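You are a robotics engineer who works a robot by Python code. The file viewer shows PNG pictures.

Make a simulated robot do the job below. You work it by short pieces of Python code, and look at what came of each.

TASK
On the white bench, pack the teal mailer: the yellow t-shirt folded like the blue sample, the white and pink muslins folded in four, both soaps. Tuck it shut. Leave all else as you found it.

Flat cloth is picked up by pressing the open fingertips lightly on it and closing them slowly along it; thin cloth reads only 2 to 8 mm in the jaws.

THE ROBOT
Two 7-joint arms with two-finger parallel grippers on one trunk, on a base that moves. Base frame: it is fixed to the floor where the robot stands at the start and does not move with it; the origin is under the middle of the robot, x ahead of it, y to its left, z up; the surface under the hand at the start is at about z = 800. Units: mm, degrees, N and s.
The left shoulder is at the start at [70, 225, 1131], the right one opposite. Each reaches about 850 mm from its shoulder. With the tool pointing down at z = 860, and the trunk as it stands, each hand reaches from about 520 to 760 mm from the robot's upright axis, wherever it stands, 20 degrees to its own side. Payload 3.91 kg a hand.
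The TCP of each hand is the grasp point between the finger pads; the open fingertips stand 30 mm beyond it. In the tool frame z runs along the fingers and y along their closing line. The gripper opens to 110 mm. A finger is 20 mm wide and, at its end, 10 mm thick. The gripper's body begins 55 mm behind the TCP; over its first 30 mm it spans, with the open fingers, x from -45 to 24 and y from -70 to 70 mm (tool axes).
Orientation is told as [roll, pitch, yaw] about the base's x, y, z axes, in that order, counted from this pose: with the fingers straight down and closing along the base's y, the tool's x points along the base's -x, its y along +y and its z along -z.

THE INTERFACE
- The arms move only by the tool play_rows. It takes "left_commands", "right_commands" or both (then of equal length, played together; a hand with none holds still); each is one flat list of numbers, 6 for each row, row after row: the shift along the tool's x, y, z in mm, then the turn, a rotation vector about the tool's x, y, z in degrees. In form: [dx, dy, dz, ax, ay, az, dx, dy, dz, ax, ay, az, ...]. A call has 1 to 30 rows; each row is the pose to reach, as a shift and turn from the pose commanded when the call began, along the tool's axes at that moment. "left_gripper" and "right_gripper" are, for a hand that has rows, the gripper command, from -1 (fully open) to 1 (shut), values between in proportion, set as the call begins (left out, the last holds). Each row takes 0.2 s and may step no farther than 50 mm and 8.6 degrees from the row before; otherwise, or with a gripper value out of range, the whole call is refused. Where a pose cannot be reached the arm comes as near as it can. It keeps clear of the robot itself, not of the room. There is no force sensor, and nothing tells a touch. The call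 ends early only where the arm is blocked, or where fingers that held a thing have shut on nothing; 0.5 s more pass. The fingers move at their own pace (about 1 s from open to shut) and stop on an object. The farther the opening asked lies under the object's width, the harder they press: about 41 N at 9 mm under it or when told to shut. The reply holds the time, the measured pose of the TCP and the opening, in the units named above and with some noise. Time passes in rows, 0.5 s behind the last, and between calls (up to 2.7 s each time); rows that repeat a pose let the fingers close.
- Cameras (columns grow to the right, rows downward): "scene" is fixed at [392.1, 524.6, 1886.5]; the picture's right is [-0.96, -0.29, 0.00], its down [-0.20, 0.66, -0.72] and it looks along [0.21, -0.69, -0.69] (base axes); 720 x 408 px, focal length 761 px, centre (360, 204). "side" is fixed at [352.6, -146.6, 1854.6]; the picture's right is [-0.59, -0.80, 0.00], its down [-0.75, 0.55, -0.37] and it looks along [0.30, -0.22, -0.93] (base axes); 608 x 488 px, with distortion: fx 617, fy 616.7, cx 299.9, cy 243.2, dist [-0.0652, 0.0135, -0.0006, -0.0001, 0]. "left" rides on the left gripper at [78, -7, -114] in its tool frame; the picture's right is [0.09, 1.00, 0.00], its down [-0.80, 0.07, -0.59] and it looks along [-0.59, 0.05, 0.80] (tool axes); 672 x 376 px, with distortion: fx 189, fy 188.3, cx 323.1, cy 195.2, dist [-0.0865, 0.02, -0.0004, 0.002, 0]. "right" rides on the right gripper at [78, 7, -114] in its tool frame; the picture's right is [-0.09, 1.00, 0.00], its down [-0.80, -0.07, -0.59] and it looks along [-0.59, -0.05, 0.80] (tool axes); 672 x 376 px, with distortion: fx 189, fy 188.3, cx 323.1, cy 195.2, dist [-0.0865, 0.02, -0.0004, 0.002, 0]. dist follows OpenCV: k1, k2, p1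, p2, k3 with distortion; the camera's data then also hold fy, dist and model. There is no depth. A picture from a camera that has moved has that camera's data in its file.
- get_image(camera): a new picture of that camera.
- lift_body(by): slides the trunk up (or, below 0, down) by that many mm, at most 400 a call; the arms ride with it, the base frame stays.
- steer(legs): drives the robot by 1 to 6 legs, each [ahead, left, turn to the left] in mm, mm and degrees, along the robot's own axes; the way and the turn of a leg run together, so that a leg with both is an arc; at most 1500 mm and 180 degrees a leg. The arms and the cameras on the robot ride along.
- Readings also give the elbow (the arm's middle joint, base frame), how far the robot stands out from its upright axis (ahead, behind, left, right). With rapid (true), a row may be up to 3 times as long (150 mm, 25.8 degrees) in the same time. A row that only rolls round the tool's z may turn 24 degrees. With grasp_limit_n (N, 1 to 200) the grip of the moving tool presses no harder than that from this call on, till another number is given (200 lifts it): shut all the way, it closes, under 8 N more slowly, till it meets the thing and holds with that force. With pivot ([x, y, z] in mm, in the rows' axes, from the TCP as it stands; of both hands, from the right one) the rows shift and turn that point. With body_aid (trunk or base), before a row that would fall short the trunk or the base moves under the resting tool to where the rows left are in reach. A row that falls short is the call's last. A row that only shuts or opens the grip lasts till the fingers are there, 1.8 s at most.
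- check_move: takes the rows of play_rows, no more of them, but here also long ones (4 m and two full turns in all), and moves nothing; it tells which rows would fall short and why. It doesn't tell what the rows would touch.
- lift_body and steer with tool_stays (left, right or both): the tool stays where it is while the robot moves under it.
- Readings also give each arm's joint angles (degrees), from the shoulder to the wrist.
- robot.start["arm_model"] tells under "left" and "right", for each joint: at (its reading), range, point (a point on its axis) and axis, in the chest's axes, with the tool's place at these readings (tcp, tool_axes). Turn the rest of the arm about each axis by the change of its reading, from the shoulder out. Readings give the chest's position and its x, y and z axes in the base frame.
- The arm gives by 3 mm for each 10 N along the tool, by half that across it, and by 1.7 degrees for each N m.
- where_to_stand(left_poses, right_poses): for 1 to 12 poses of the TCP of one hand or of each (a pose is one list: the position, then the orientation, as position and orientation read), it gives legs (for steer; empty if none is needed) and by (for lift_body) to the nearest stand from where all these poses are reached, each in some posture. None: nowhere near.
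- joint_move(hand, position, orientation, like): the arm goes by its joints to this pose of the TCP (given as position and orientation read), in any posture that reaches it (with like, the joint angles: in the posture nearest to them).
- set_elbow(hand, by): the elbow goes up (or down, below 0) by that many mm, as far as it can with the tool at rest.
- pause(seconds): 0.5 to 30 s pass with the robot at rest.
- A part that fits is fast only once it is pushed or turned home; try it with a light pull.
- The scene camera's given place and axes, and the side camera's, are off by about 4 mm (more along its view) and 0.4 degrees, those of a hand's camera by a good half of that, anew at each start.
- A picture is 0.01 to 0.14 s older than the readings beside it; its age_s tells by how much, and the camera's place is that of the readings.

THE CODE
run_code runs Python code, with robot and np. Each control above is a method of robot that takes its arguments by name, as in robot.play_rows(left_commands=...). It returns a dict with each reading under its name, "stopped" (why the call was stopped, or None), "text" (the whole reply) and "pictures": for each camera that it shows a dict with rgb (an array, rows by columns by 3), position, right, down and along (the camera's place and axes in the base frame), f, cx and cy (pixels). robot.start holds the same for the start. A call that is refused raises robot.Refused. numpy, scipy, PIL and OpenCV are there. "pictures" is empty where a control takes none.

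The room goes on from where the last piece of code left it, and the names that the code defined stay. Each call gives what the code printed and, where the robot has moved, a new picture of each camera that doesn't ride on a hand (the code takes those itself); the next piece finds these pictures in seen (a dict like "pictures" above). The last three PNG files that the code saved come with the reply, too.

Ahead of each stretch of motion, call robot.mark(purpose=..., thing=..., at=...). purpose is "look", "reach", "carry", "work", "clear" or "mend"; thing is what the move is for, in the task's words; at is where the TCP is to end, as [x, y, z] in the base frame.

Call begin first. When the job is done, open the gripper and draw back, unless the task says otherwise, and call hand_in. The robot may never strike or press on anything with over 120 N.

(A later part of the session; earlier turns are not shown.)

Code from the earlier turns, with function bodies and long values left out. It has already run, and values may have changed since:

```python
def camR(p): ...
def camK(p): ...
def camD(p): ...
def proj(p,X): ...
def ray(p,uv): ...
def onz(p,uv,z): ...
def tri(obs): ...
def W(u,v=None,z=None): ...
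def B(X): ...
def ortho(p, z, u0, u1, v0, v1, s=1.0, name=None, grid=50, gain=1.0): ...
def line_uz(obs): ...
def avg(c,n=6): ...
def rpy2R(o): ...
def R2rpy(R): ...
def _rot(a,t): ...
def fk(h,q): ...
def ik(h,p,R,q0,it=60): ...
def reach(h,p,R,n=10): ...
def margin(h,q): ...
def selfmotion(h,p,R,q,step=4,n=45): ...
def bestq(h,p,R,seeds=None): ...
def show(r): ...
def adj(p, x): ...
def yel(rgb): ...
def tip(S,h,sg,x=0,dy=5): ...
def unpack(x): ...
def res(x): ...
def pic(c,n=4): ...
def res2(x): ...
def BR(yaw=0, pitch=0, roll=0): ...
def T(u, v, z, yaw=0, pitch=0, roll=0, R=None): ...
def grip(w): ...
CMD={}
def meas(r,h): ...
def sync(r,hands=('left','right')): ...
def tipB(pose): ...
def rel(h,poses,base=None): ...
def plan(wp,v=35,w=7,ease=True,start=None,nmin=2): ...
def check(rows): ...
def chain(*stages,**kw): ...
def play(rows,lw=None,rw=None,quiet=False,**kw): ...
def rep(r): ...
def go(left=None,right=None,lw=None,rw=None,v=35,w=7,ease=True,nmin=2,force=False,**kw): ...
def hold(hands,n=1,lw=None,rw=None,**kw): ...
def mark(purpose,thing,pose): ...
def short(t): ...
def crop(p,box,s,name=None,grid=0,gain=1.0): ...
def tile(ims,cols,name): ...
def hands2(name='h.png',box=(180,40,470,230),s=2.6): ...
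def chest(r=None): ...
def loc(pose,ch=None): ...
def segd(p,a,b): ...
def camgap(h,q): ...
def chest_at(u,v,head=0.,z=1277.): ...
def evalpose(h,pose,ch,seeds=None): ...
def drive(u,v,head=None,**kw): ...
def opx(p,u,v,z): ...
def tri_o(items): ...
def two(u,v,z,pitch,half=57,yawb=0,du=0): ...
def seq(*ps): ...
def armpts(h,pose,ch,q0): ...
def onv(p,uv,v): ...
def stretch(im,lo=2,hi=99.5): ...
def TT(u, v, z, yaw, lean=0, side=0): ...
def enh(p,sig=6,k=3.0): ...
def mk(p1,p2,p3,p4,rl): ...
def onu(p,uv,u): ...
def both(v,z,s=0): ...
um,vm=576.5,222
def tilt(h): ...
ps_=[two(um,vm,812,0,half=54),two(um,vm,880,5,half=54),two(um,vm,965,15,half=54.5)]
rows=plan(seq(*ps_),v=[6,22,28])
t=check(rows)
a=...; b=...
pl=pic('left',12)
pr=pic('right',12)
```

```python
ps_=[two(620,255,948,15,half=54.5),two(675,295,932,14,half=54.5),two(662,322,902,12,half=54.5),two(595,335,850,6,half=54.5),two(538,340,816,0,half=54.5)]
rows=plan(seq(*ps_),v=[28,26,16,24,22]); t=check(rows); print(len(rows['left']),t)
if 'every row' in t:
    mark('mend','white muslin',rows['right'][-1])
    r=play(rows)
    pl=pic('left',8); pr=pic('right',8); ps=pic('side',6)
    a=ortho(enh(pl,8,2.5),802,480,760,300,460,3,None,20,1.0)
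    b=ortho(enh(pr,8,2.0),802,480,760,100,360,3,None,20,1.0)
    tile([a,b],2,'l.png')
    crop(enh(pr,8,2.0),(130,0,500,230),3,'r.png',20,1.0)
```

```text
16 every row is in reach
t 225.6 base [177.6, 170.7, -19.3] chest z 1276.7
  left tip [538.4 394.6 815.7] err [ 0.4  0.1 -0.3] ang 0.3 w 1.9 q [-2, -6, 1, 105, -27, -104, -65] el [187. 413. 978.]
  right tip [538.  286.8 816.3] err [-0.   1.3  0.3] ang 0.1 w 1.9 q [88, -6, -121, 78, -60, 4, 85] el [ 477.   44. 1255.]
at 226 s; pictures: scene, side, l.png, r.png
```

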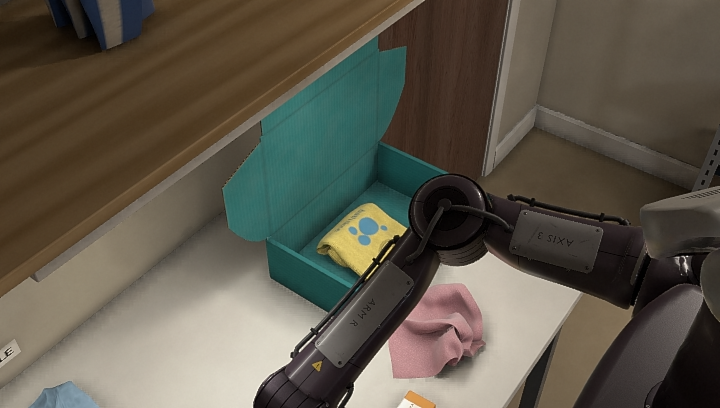

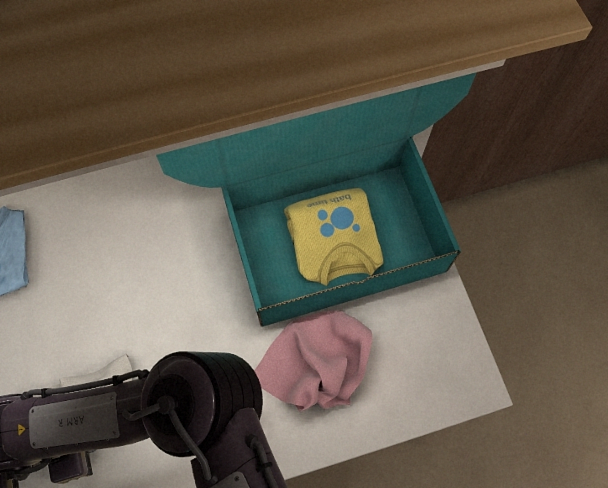

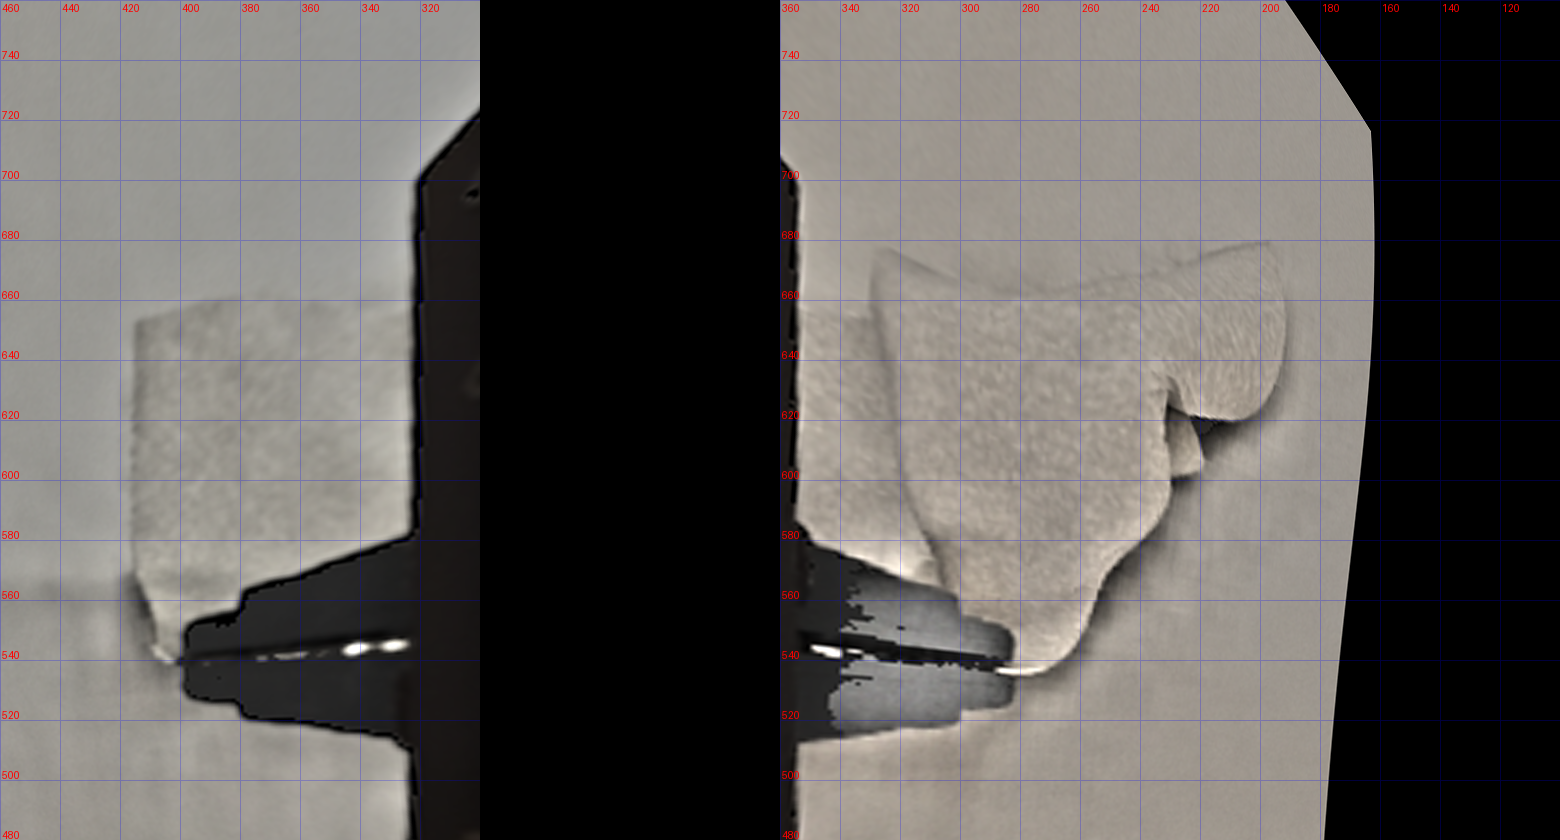

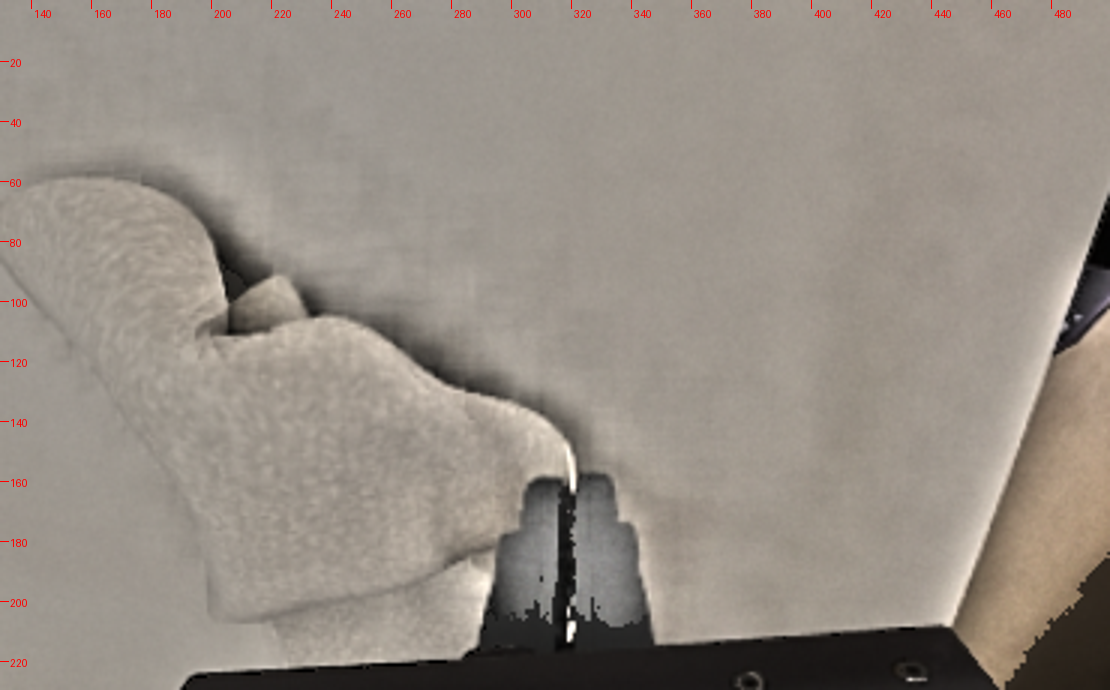

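```python
Lp=[T(534,394,828,yaw=-90),T(560,398,868,yaw=-90,pitch=3),T(620,400,875,yaw=-90,pitch=3)]
Rp=[T(534,286,828,yaw=90),T(560,265,872,yaw=90),T(640,225,885,yaw=90)]
rows=plan({'left':Lp,'right':Rp},v=[10,28,30]); t=check(rows); print(len(rows['left']),t)
if 'every row' in t:
    mark('clear','white muslin',Rp[0])
    r=hold(['left','right'],2,lw=34,rw=34,grasp_limit_n=200,quiet=True)
    mark('mend','white muslin',Rp[-1])
    r=play(rows)
    pl=pic('left',10); pr2=pic('right',10); ps=pic('side',6)
    a=ortho(enh(pl,8,2.5),802,500,720,260,460,4,None,20,1.0)
    b=ortho(enh(pr2,8,2.0),802,500,720,160,360,4,None,20,1.0)
    tile([a,b],2,'l.png')
    crop(enh(pr2,8,2.0),(230,60,500,230),5,'r.png',20,1.0)
    crop(enh(ps,8,2.0),(0,300,260,488),4,'s.png',20,1.0)
```

```text
8 every row is in reach
t 229.6 base [177.6, 170.7, -19.3] chest z 1274.0
  left tip [620.3 399.1 875. ] err [ 0.3 -0.9  0. ] ang 0.2 w 33.8 q [13, -8, 3, 98, -26, -109, -68] el [267. 409. 989.]
  right tip [640.3 224.2 885.1] err [ 0.3 -0.8  0.1] ang 0.1 w 33.8 q [97, 1, -121, 70, -63, 16, 71] el [ 480.    9. 1298.]
at 230 s; pictures: scene, side, l.png, r.png, s.png
```

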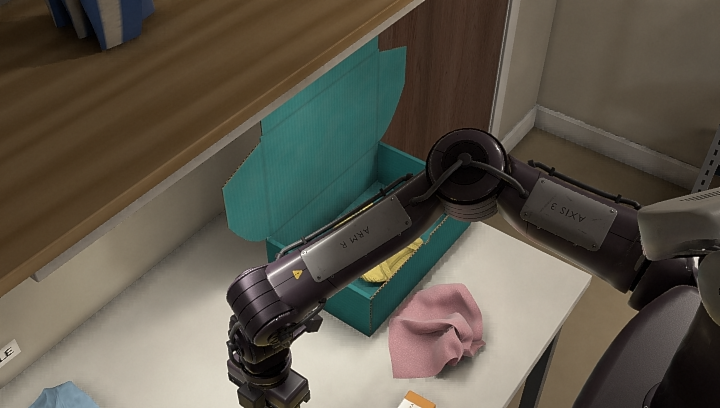

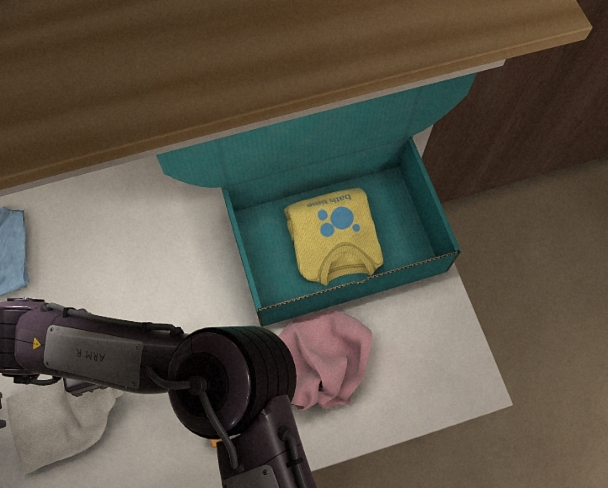

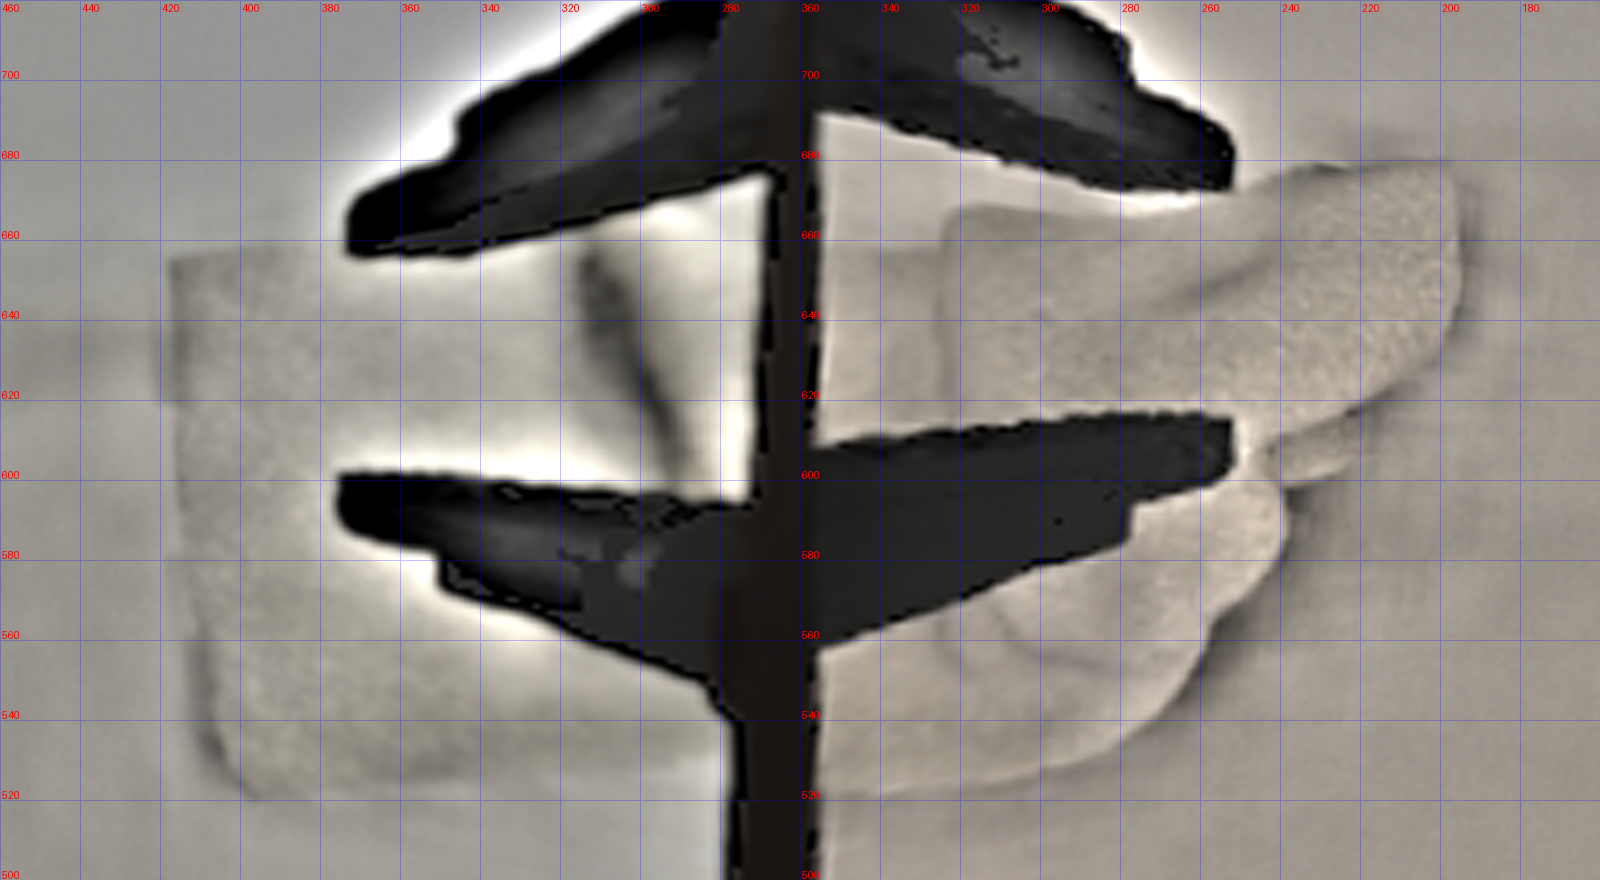

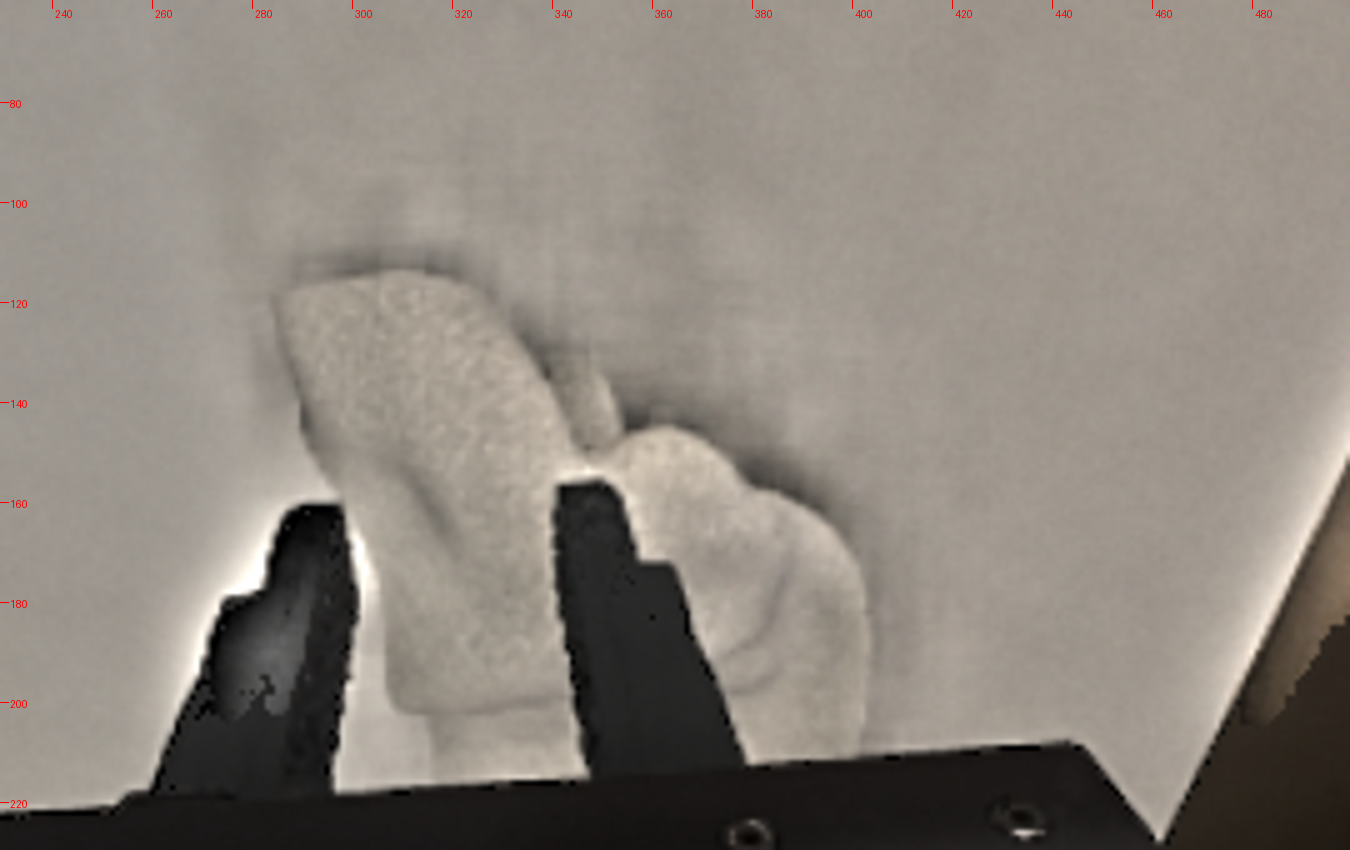

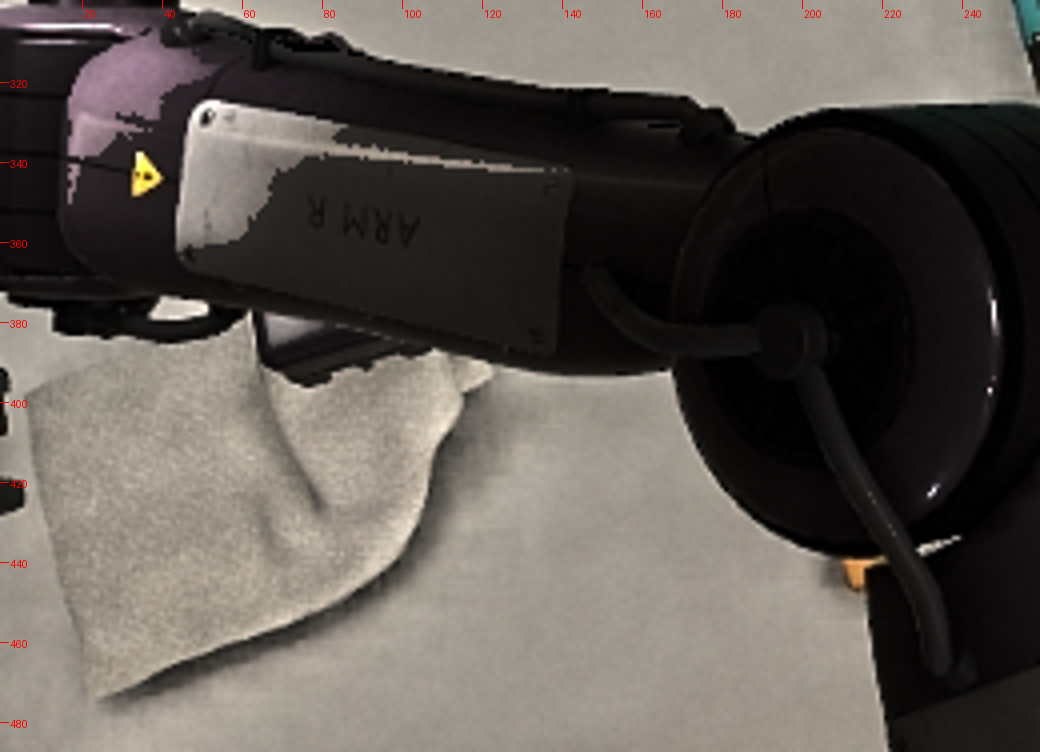

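```python
Lp=[T(631,404,822,yaw=-90),T(631,404,806,yaw=-90),T(631,404,798,yaw=-90,pitch=-0.2)]
Rp=[T(654,211,835,yaw=90),T(654,211,808,yaw=90),T(654,211,797.3,yaw=90)]
rows=plan({'left':Lp,'right':Rp},v=[25,14,6]); t=check(rows); print(len(rows['left']),t)
if 'every row' in t:
    mark('reach','white muslin',Rp[-1])
    r=play(rows)
    for h in ('left','right'): print(h,tilt(h))
    pl=pic('left',8); pr=pic('right',8)
    a=ortho(enh(pl,8,2.5),802,580,720,340,460,5,None,20,1.0)
    b=ortho(enh(pr,8,2.0),802,580,720,160,290,5,None,20,1.0)
    tile([a,b],2,'l.png')
```

```text
8 every row is in reach
t 231.3 base [177.6, 170.7, -19.3] chest z 1276.1
  left tip [631.5 403.1 800.9] err [ 0.5 -0.9  2.9] ang 0.2 w 33.8 q [15, -3, 1, 83, -25, -98, -66] el [276. 430. 992.]
  right tip [655.  210.8 801.6] err [ 1.  -0.2  4.3] ang 0.1 w 33.8 q [85, -3, -125, 55, -58, 14, 64] el [ 477.   27. 1238.]
left closing line [1. 0.] rises -0.00 deg; lean of fingers u 0.00 v -0.10
right closing line [-1.  0.] rises -0.10 deg; lean of fingers u 0.10 v 0.10
at 231 s; pictures: scene, side, l.png
```

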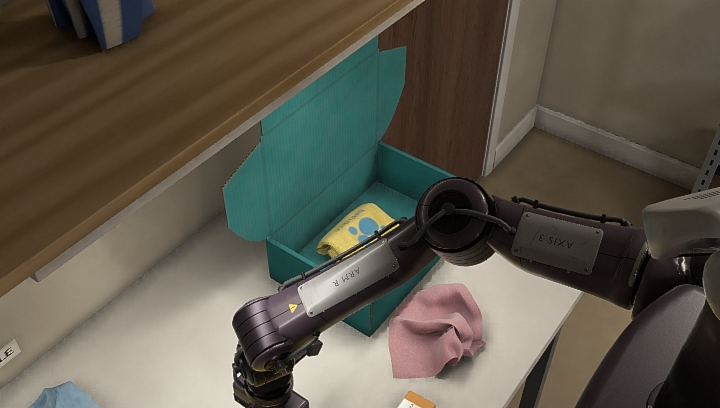

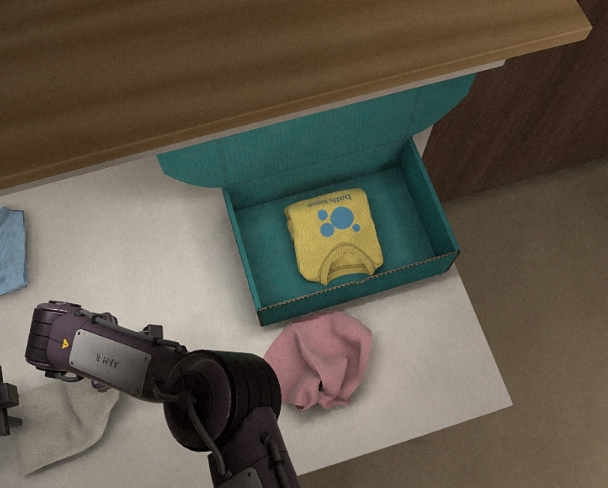

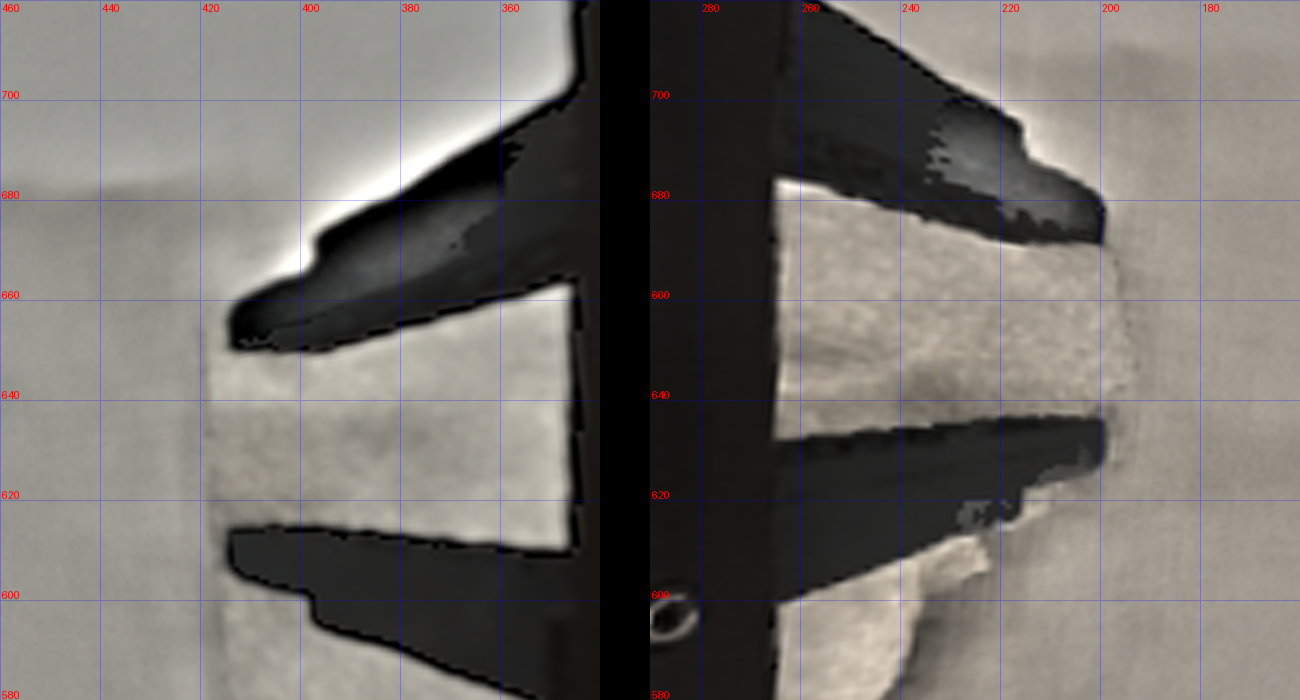

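```python
mark('mend','white muslin',CMD['right'])
r=hold(['left','right'],7,lw=0,rw=0,grasp_limit_n=7)
pl=pic('left',8); pr=pic('right',8)
a=ortho(enh(pl,8,2.5),802,580,720,340,460,5,None,20,1.0)
b=ortho(enh(pr,8,2.0),802,580,720,160,290,5,None,20,1.0)
tile([a,b],2,'l.png')
```

```text
t 234.7 base [177.6, 170.7, -19.3] chest z 1275.8
  left tip [631.6 403.2 800.9] err [ 0.6 -0.8  2.9] ang 0.3 w 11.4 q [15, -4, 2, 83, -25, -99, -66] el [277. 429. 992.]
  right tip [656.2 210.9 801.7] err [ 2.2 -0.1  4.4] ang 0.3 w 10.4 q [85, -3, -125, 55, -58, 14, 64] el [ 477.   28. 1238.]
at 235 s; pictures: scene, side, l.png
```

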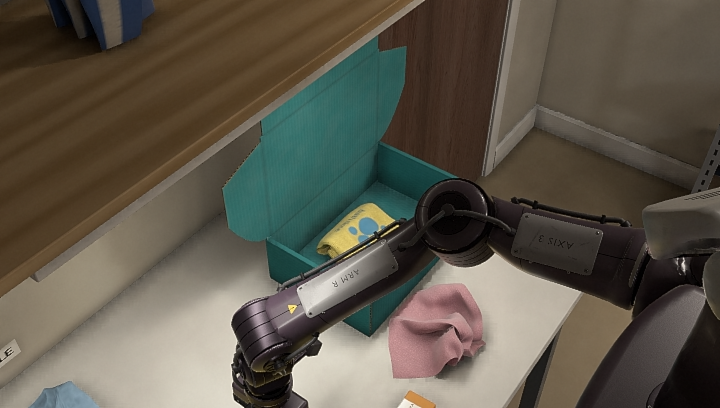

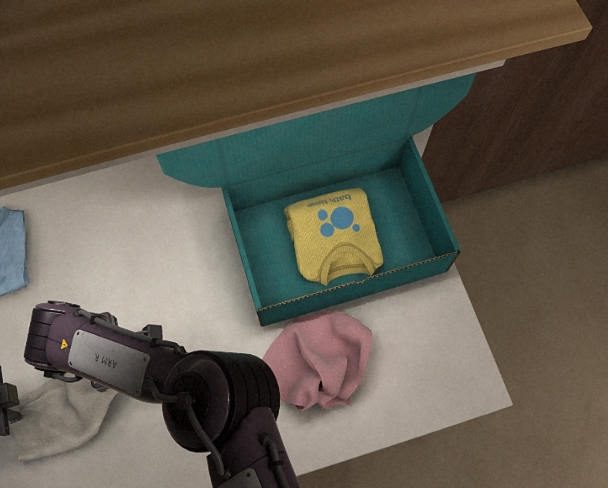

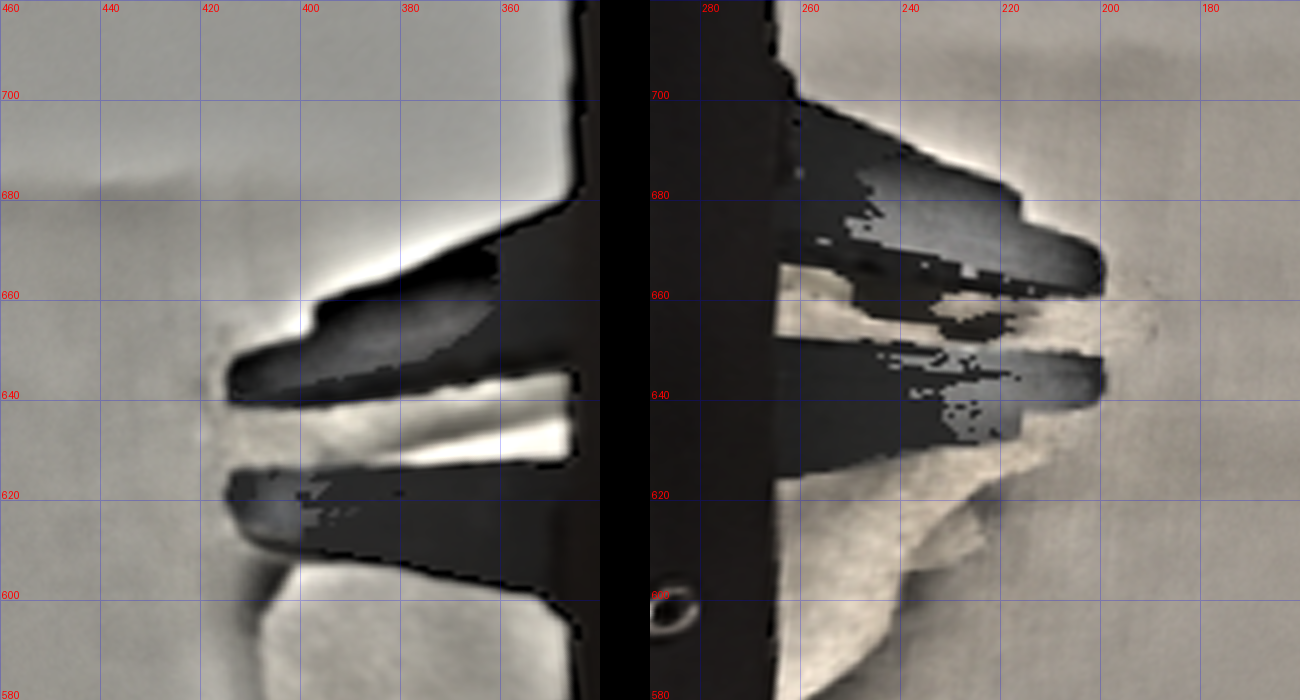

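```python
r=hold(['left','right'],4,lw=0,rw=0,grasp_limit_n=22)
pl=pic('left',8); pr=pic('right',8)
a=crop(enh(pl,8,2.0),(250,120,400,225),5,'l.png',20,1.0)
b=crop(enh(pr,8,2.0),(250,120,400,225),5,'r.png',20,1.0)
tile([a,b],2,'l.png')
```

```text
t 235.9 base [177.6, 170.8, -19.3] chest z 1275.8
  left tip [631.3 402.7 800.9] err [ 0.3 -1.3  2.9] ang 0.2 w 1.5 q [15, -3, 1, 83, -25, -99, -66] el [277. 429. 992.]
  right tip [655.7 211.2 801.6] err [1.7 0.2 4.3] ang 0.1 w 1.9 q [85, -3, -125, 55, -58, 14, 64] el [ 477.   28. 1237.]
at 236 s; pictures: scene, side, r.png, l.png
```

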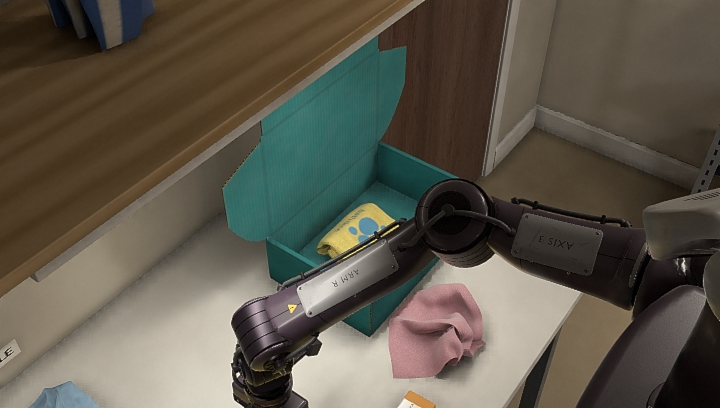

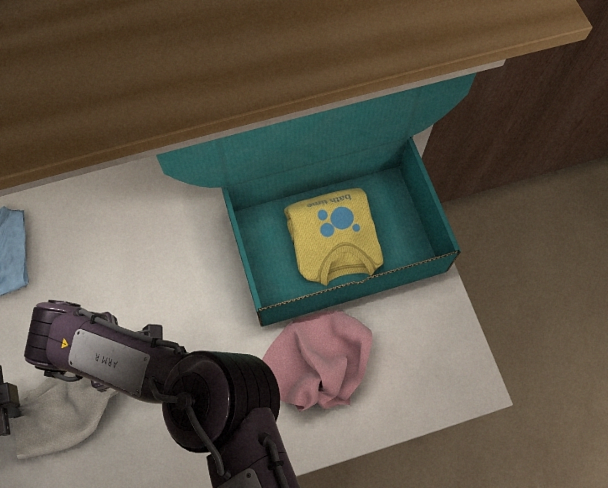

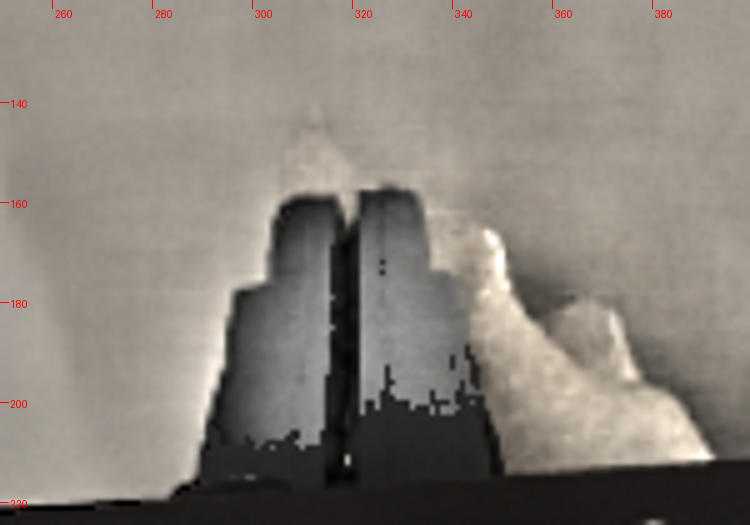

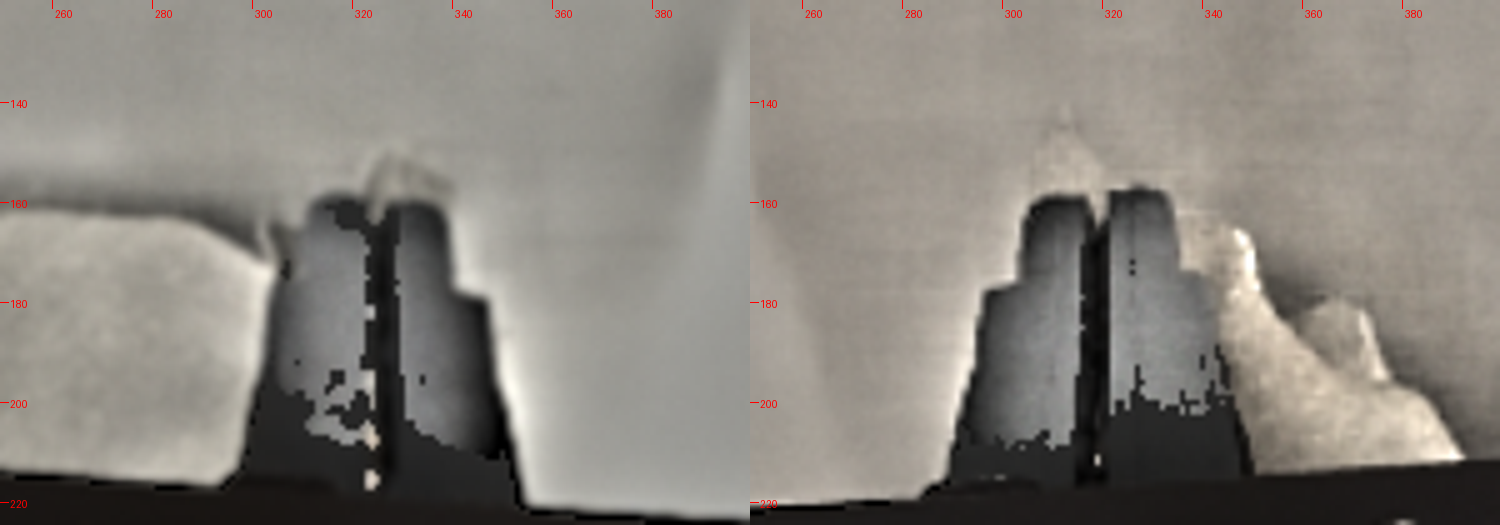

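```python
def pair(u,vl,vr,z,pitch=0,ur=None): return {'left':T(u,vl,z,yaw=-90,pitch=pitch),'right':T(u if ur is None else ur,vr,z,yaw=90,pitch=pitch)}
ps_=[pair(631,403,211,812,0,654),pair(628,400,190,870,6,640),pair(615,392,162,950,16)]
rows=plan(seq(*ps_),v=[6,20,28]); t=check(rows); print(len(rows['left']),t)
print(check(plan(seq(*ps_,pair(640,385,147,1050,30)))))
if 'every row' in t:
    mark('mend','white muslin',rows['right'][-1])
    r=play(rows)
    pl=pic('left',8); pr=pic('right',8); ps=pic('side',6)
    a=crop(enh(pl,8,2.0),(200,40,420,230),4,'l.png',20,1.0)
    b=crop(enh(pr,8,2.0),(230,40,450,230),4,'r.png',20,1.0)
    tile([a,b],2,'l.png')
    crop(enh(ps,8,2.0),(0,300,260,488),4,'r.png',20,1.0)
```

```text
11 every row is in reach
every row is in reach
t 238.6 base [177.6, 170.7, -19.3] chest z 1273.2
  left tip [615.4 390.4 950.3] err [ 0.4 -1.6  0.3] ang 0.1 w 1.7 q [9, -9, 0, 114, -27, -109, -66] el [245. 401. 983.]
  right tip [616.1 161.2 950.1] err [ 1.1 -0.8  0.1] ang 0.2 w 1.9 q [106, 21, -116, 103, -65, -6, 81] el [ 459.  -93. 1344.]
at 239 s; pictures: scene, side, l.png, r.png
```

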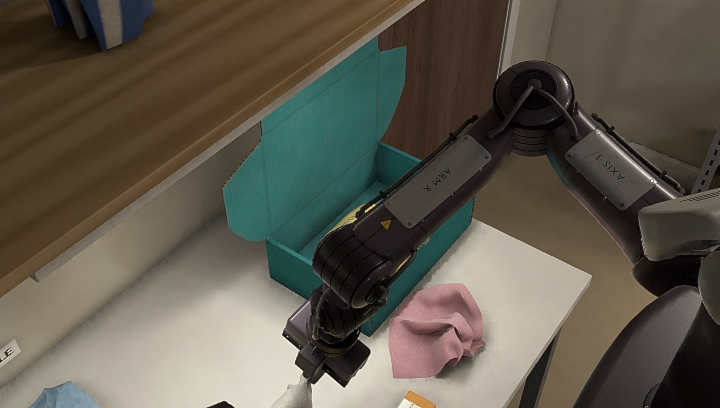

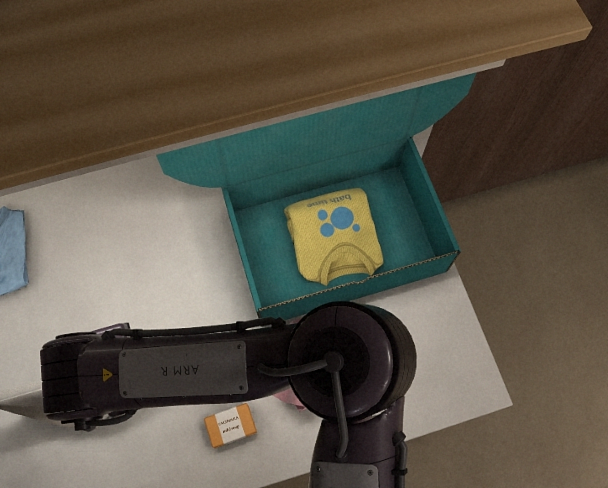

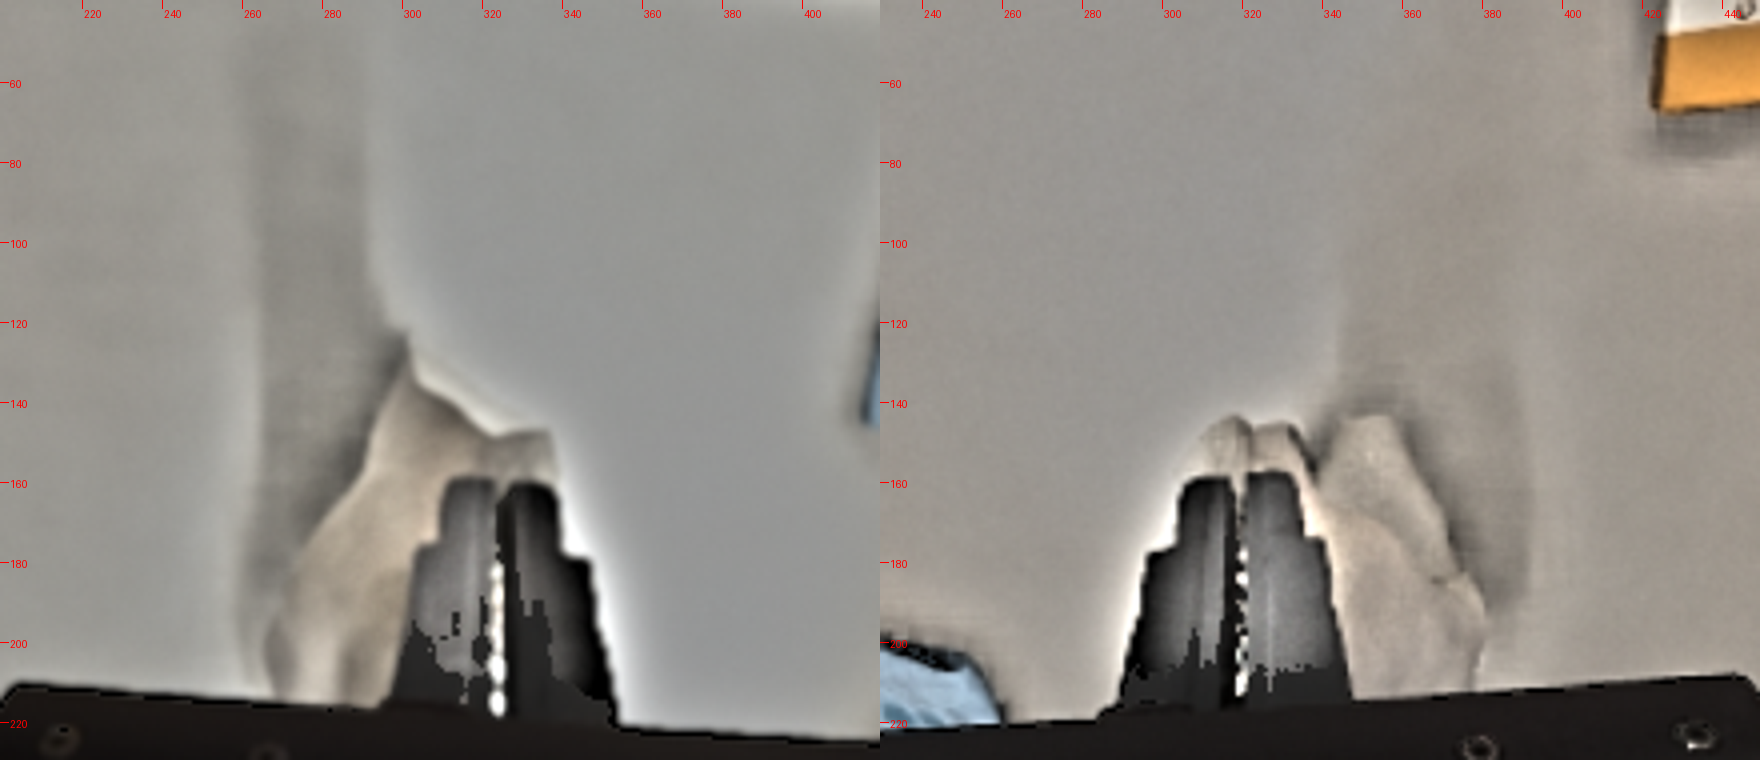

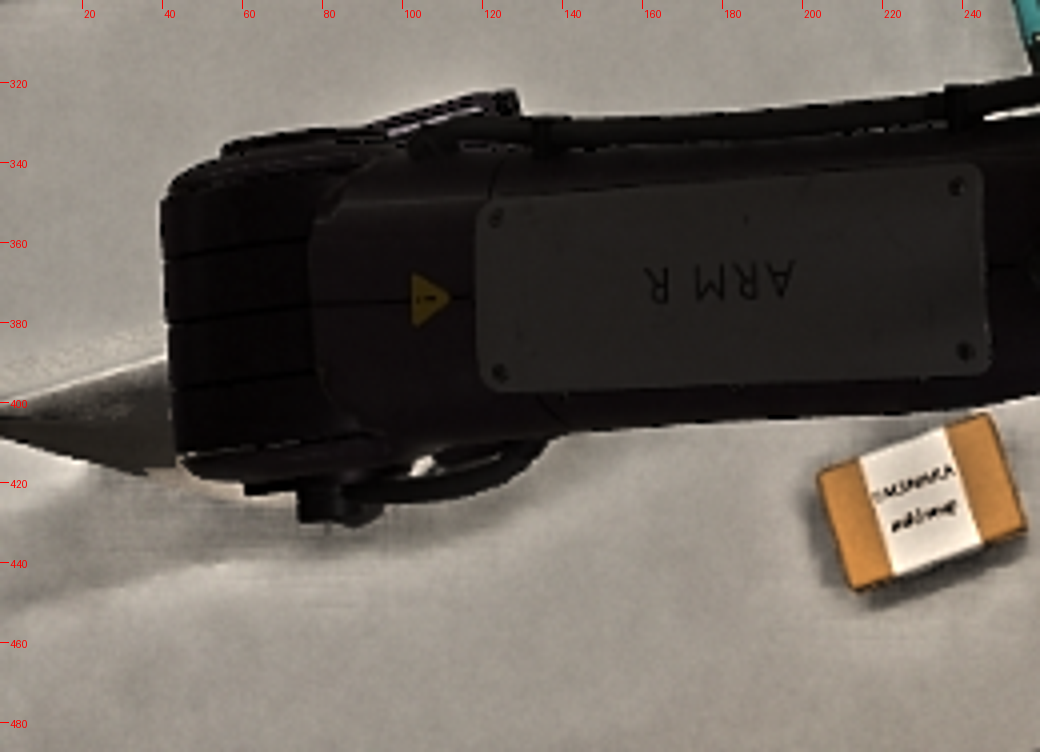

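```python
ps_=[pair(650,370,135,1015,25),pair(700,350,112,1060,30)]
rows=plan(seq(*ps_),v=30); t=check(rows); print(len(rows['left']),t)
if 'every row' in t:
    mark('mend','white muslin',rows['right'][-1])
    r=play(rows)
    pl=pic('left',8); pr=pic('right',8); pc=pic('scene',8)
    a=crop(enh(pl,8,2.0),(200,40,420,230),4,'l.png',20,1.0)
    b=crop(enh(pr,8,2.0),(230,40,450,230),4,'r.png',20,1.0)
    tile([a,b],2,'l.png')
    crop(enh(pc,8,2.0),(120,260,380,408),5,'r.png',20,1.0)
```

```text
7 every row is in reach
t 240.7 base [177.6, 170.7, -19.3] chest z 1275.6
  left tip [ 700.3  347.  1061. ] err [ 0.3 -3.   1. ] ang 0.1 w 1.7 q [26, -7, -7, 108, -26, -106, -59] el [ 328.  410. 1017.]
  right tip [ 701.1  111.5 1061.1] err [ 1.1 -0.5  1.1] ang 0.4 w 1.9 q [117, 30, -116, 103, -64, -8, 72] el [ 424. -135. 1392.]
at 241 s; pictures: scene, side, l.png, r.png
```

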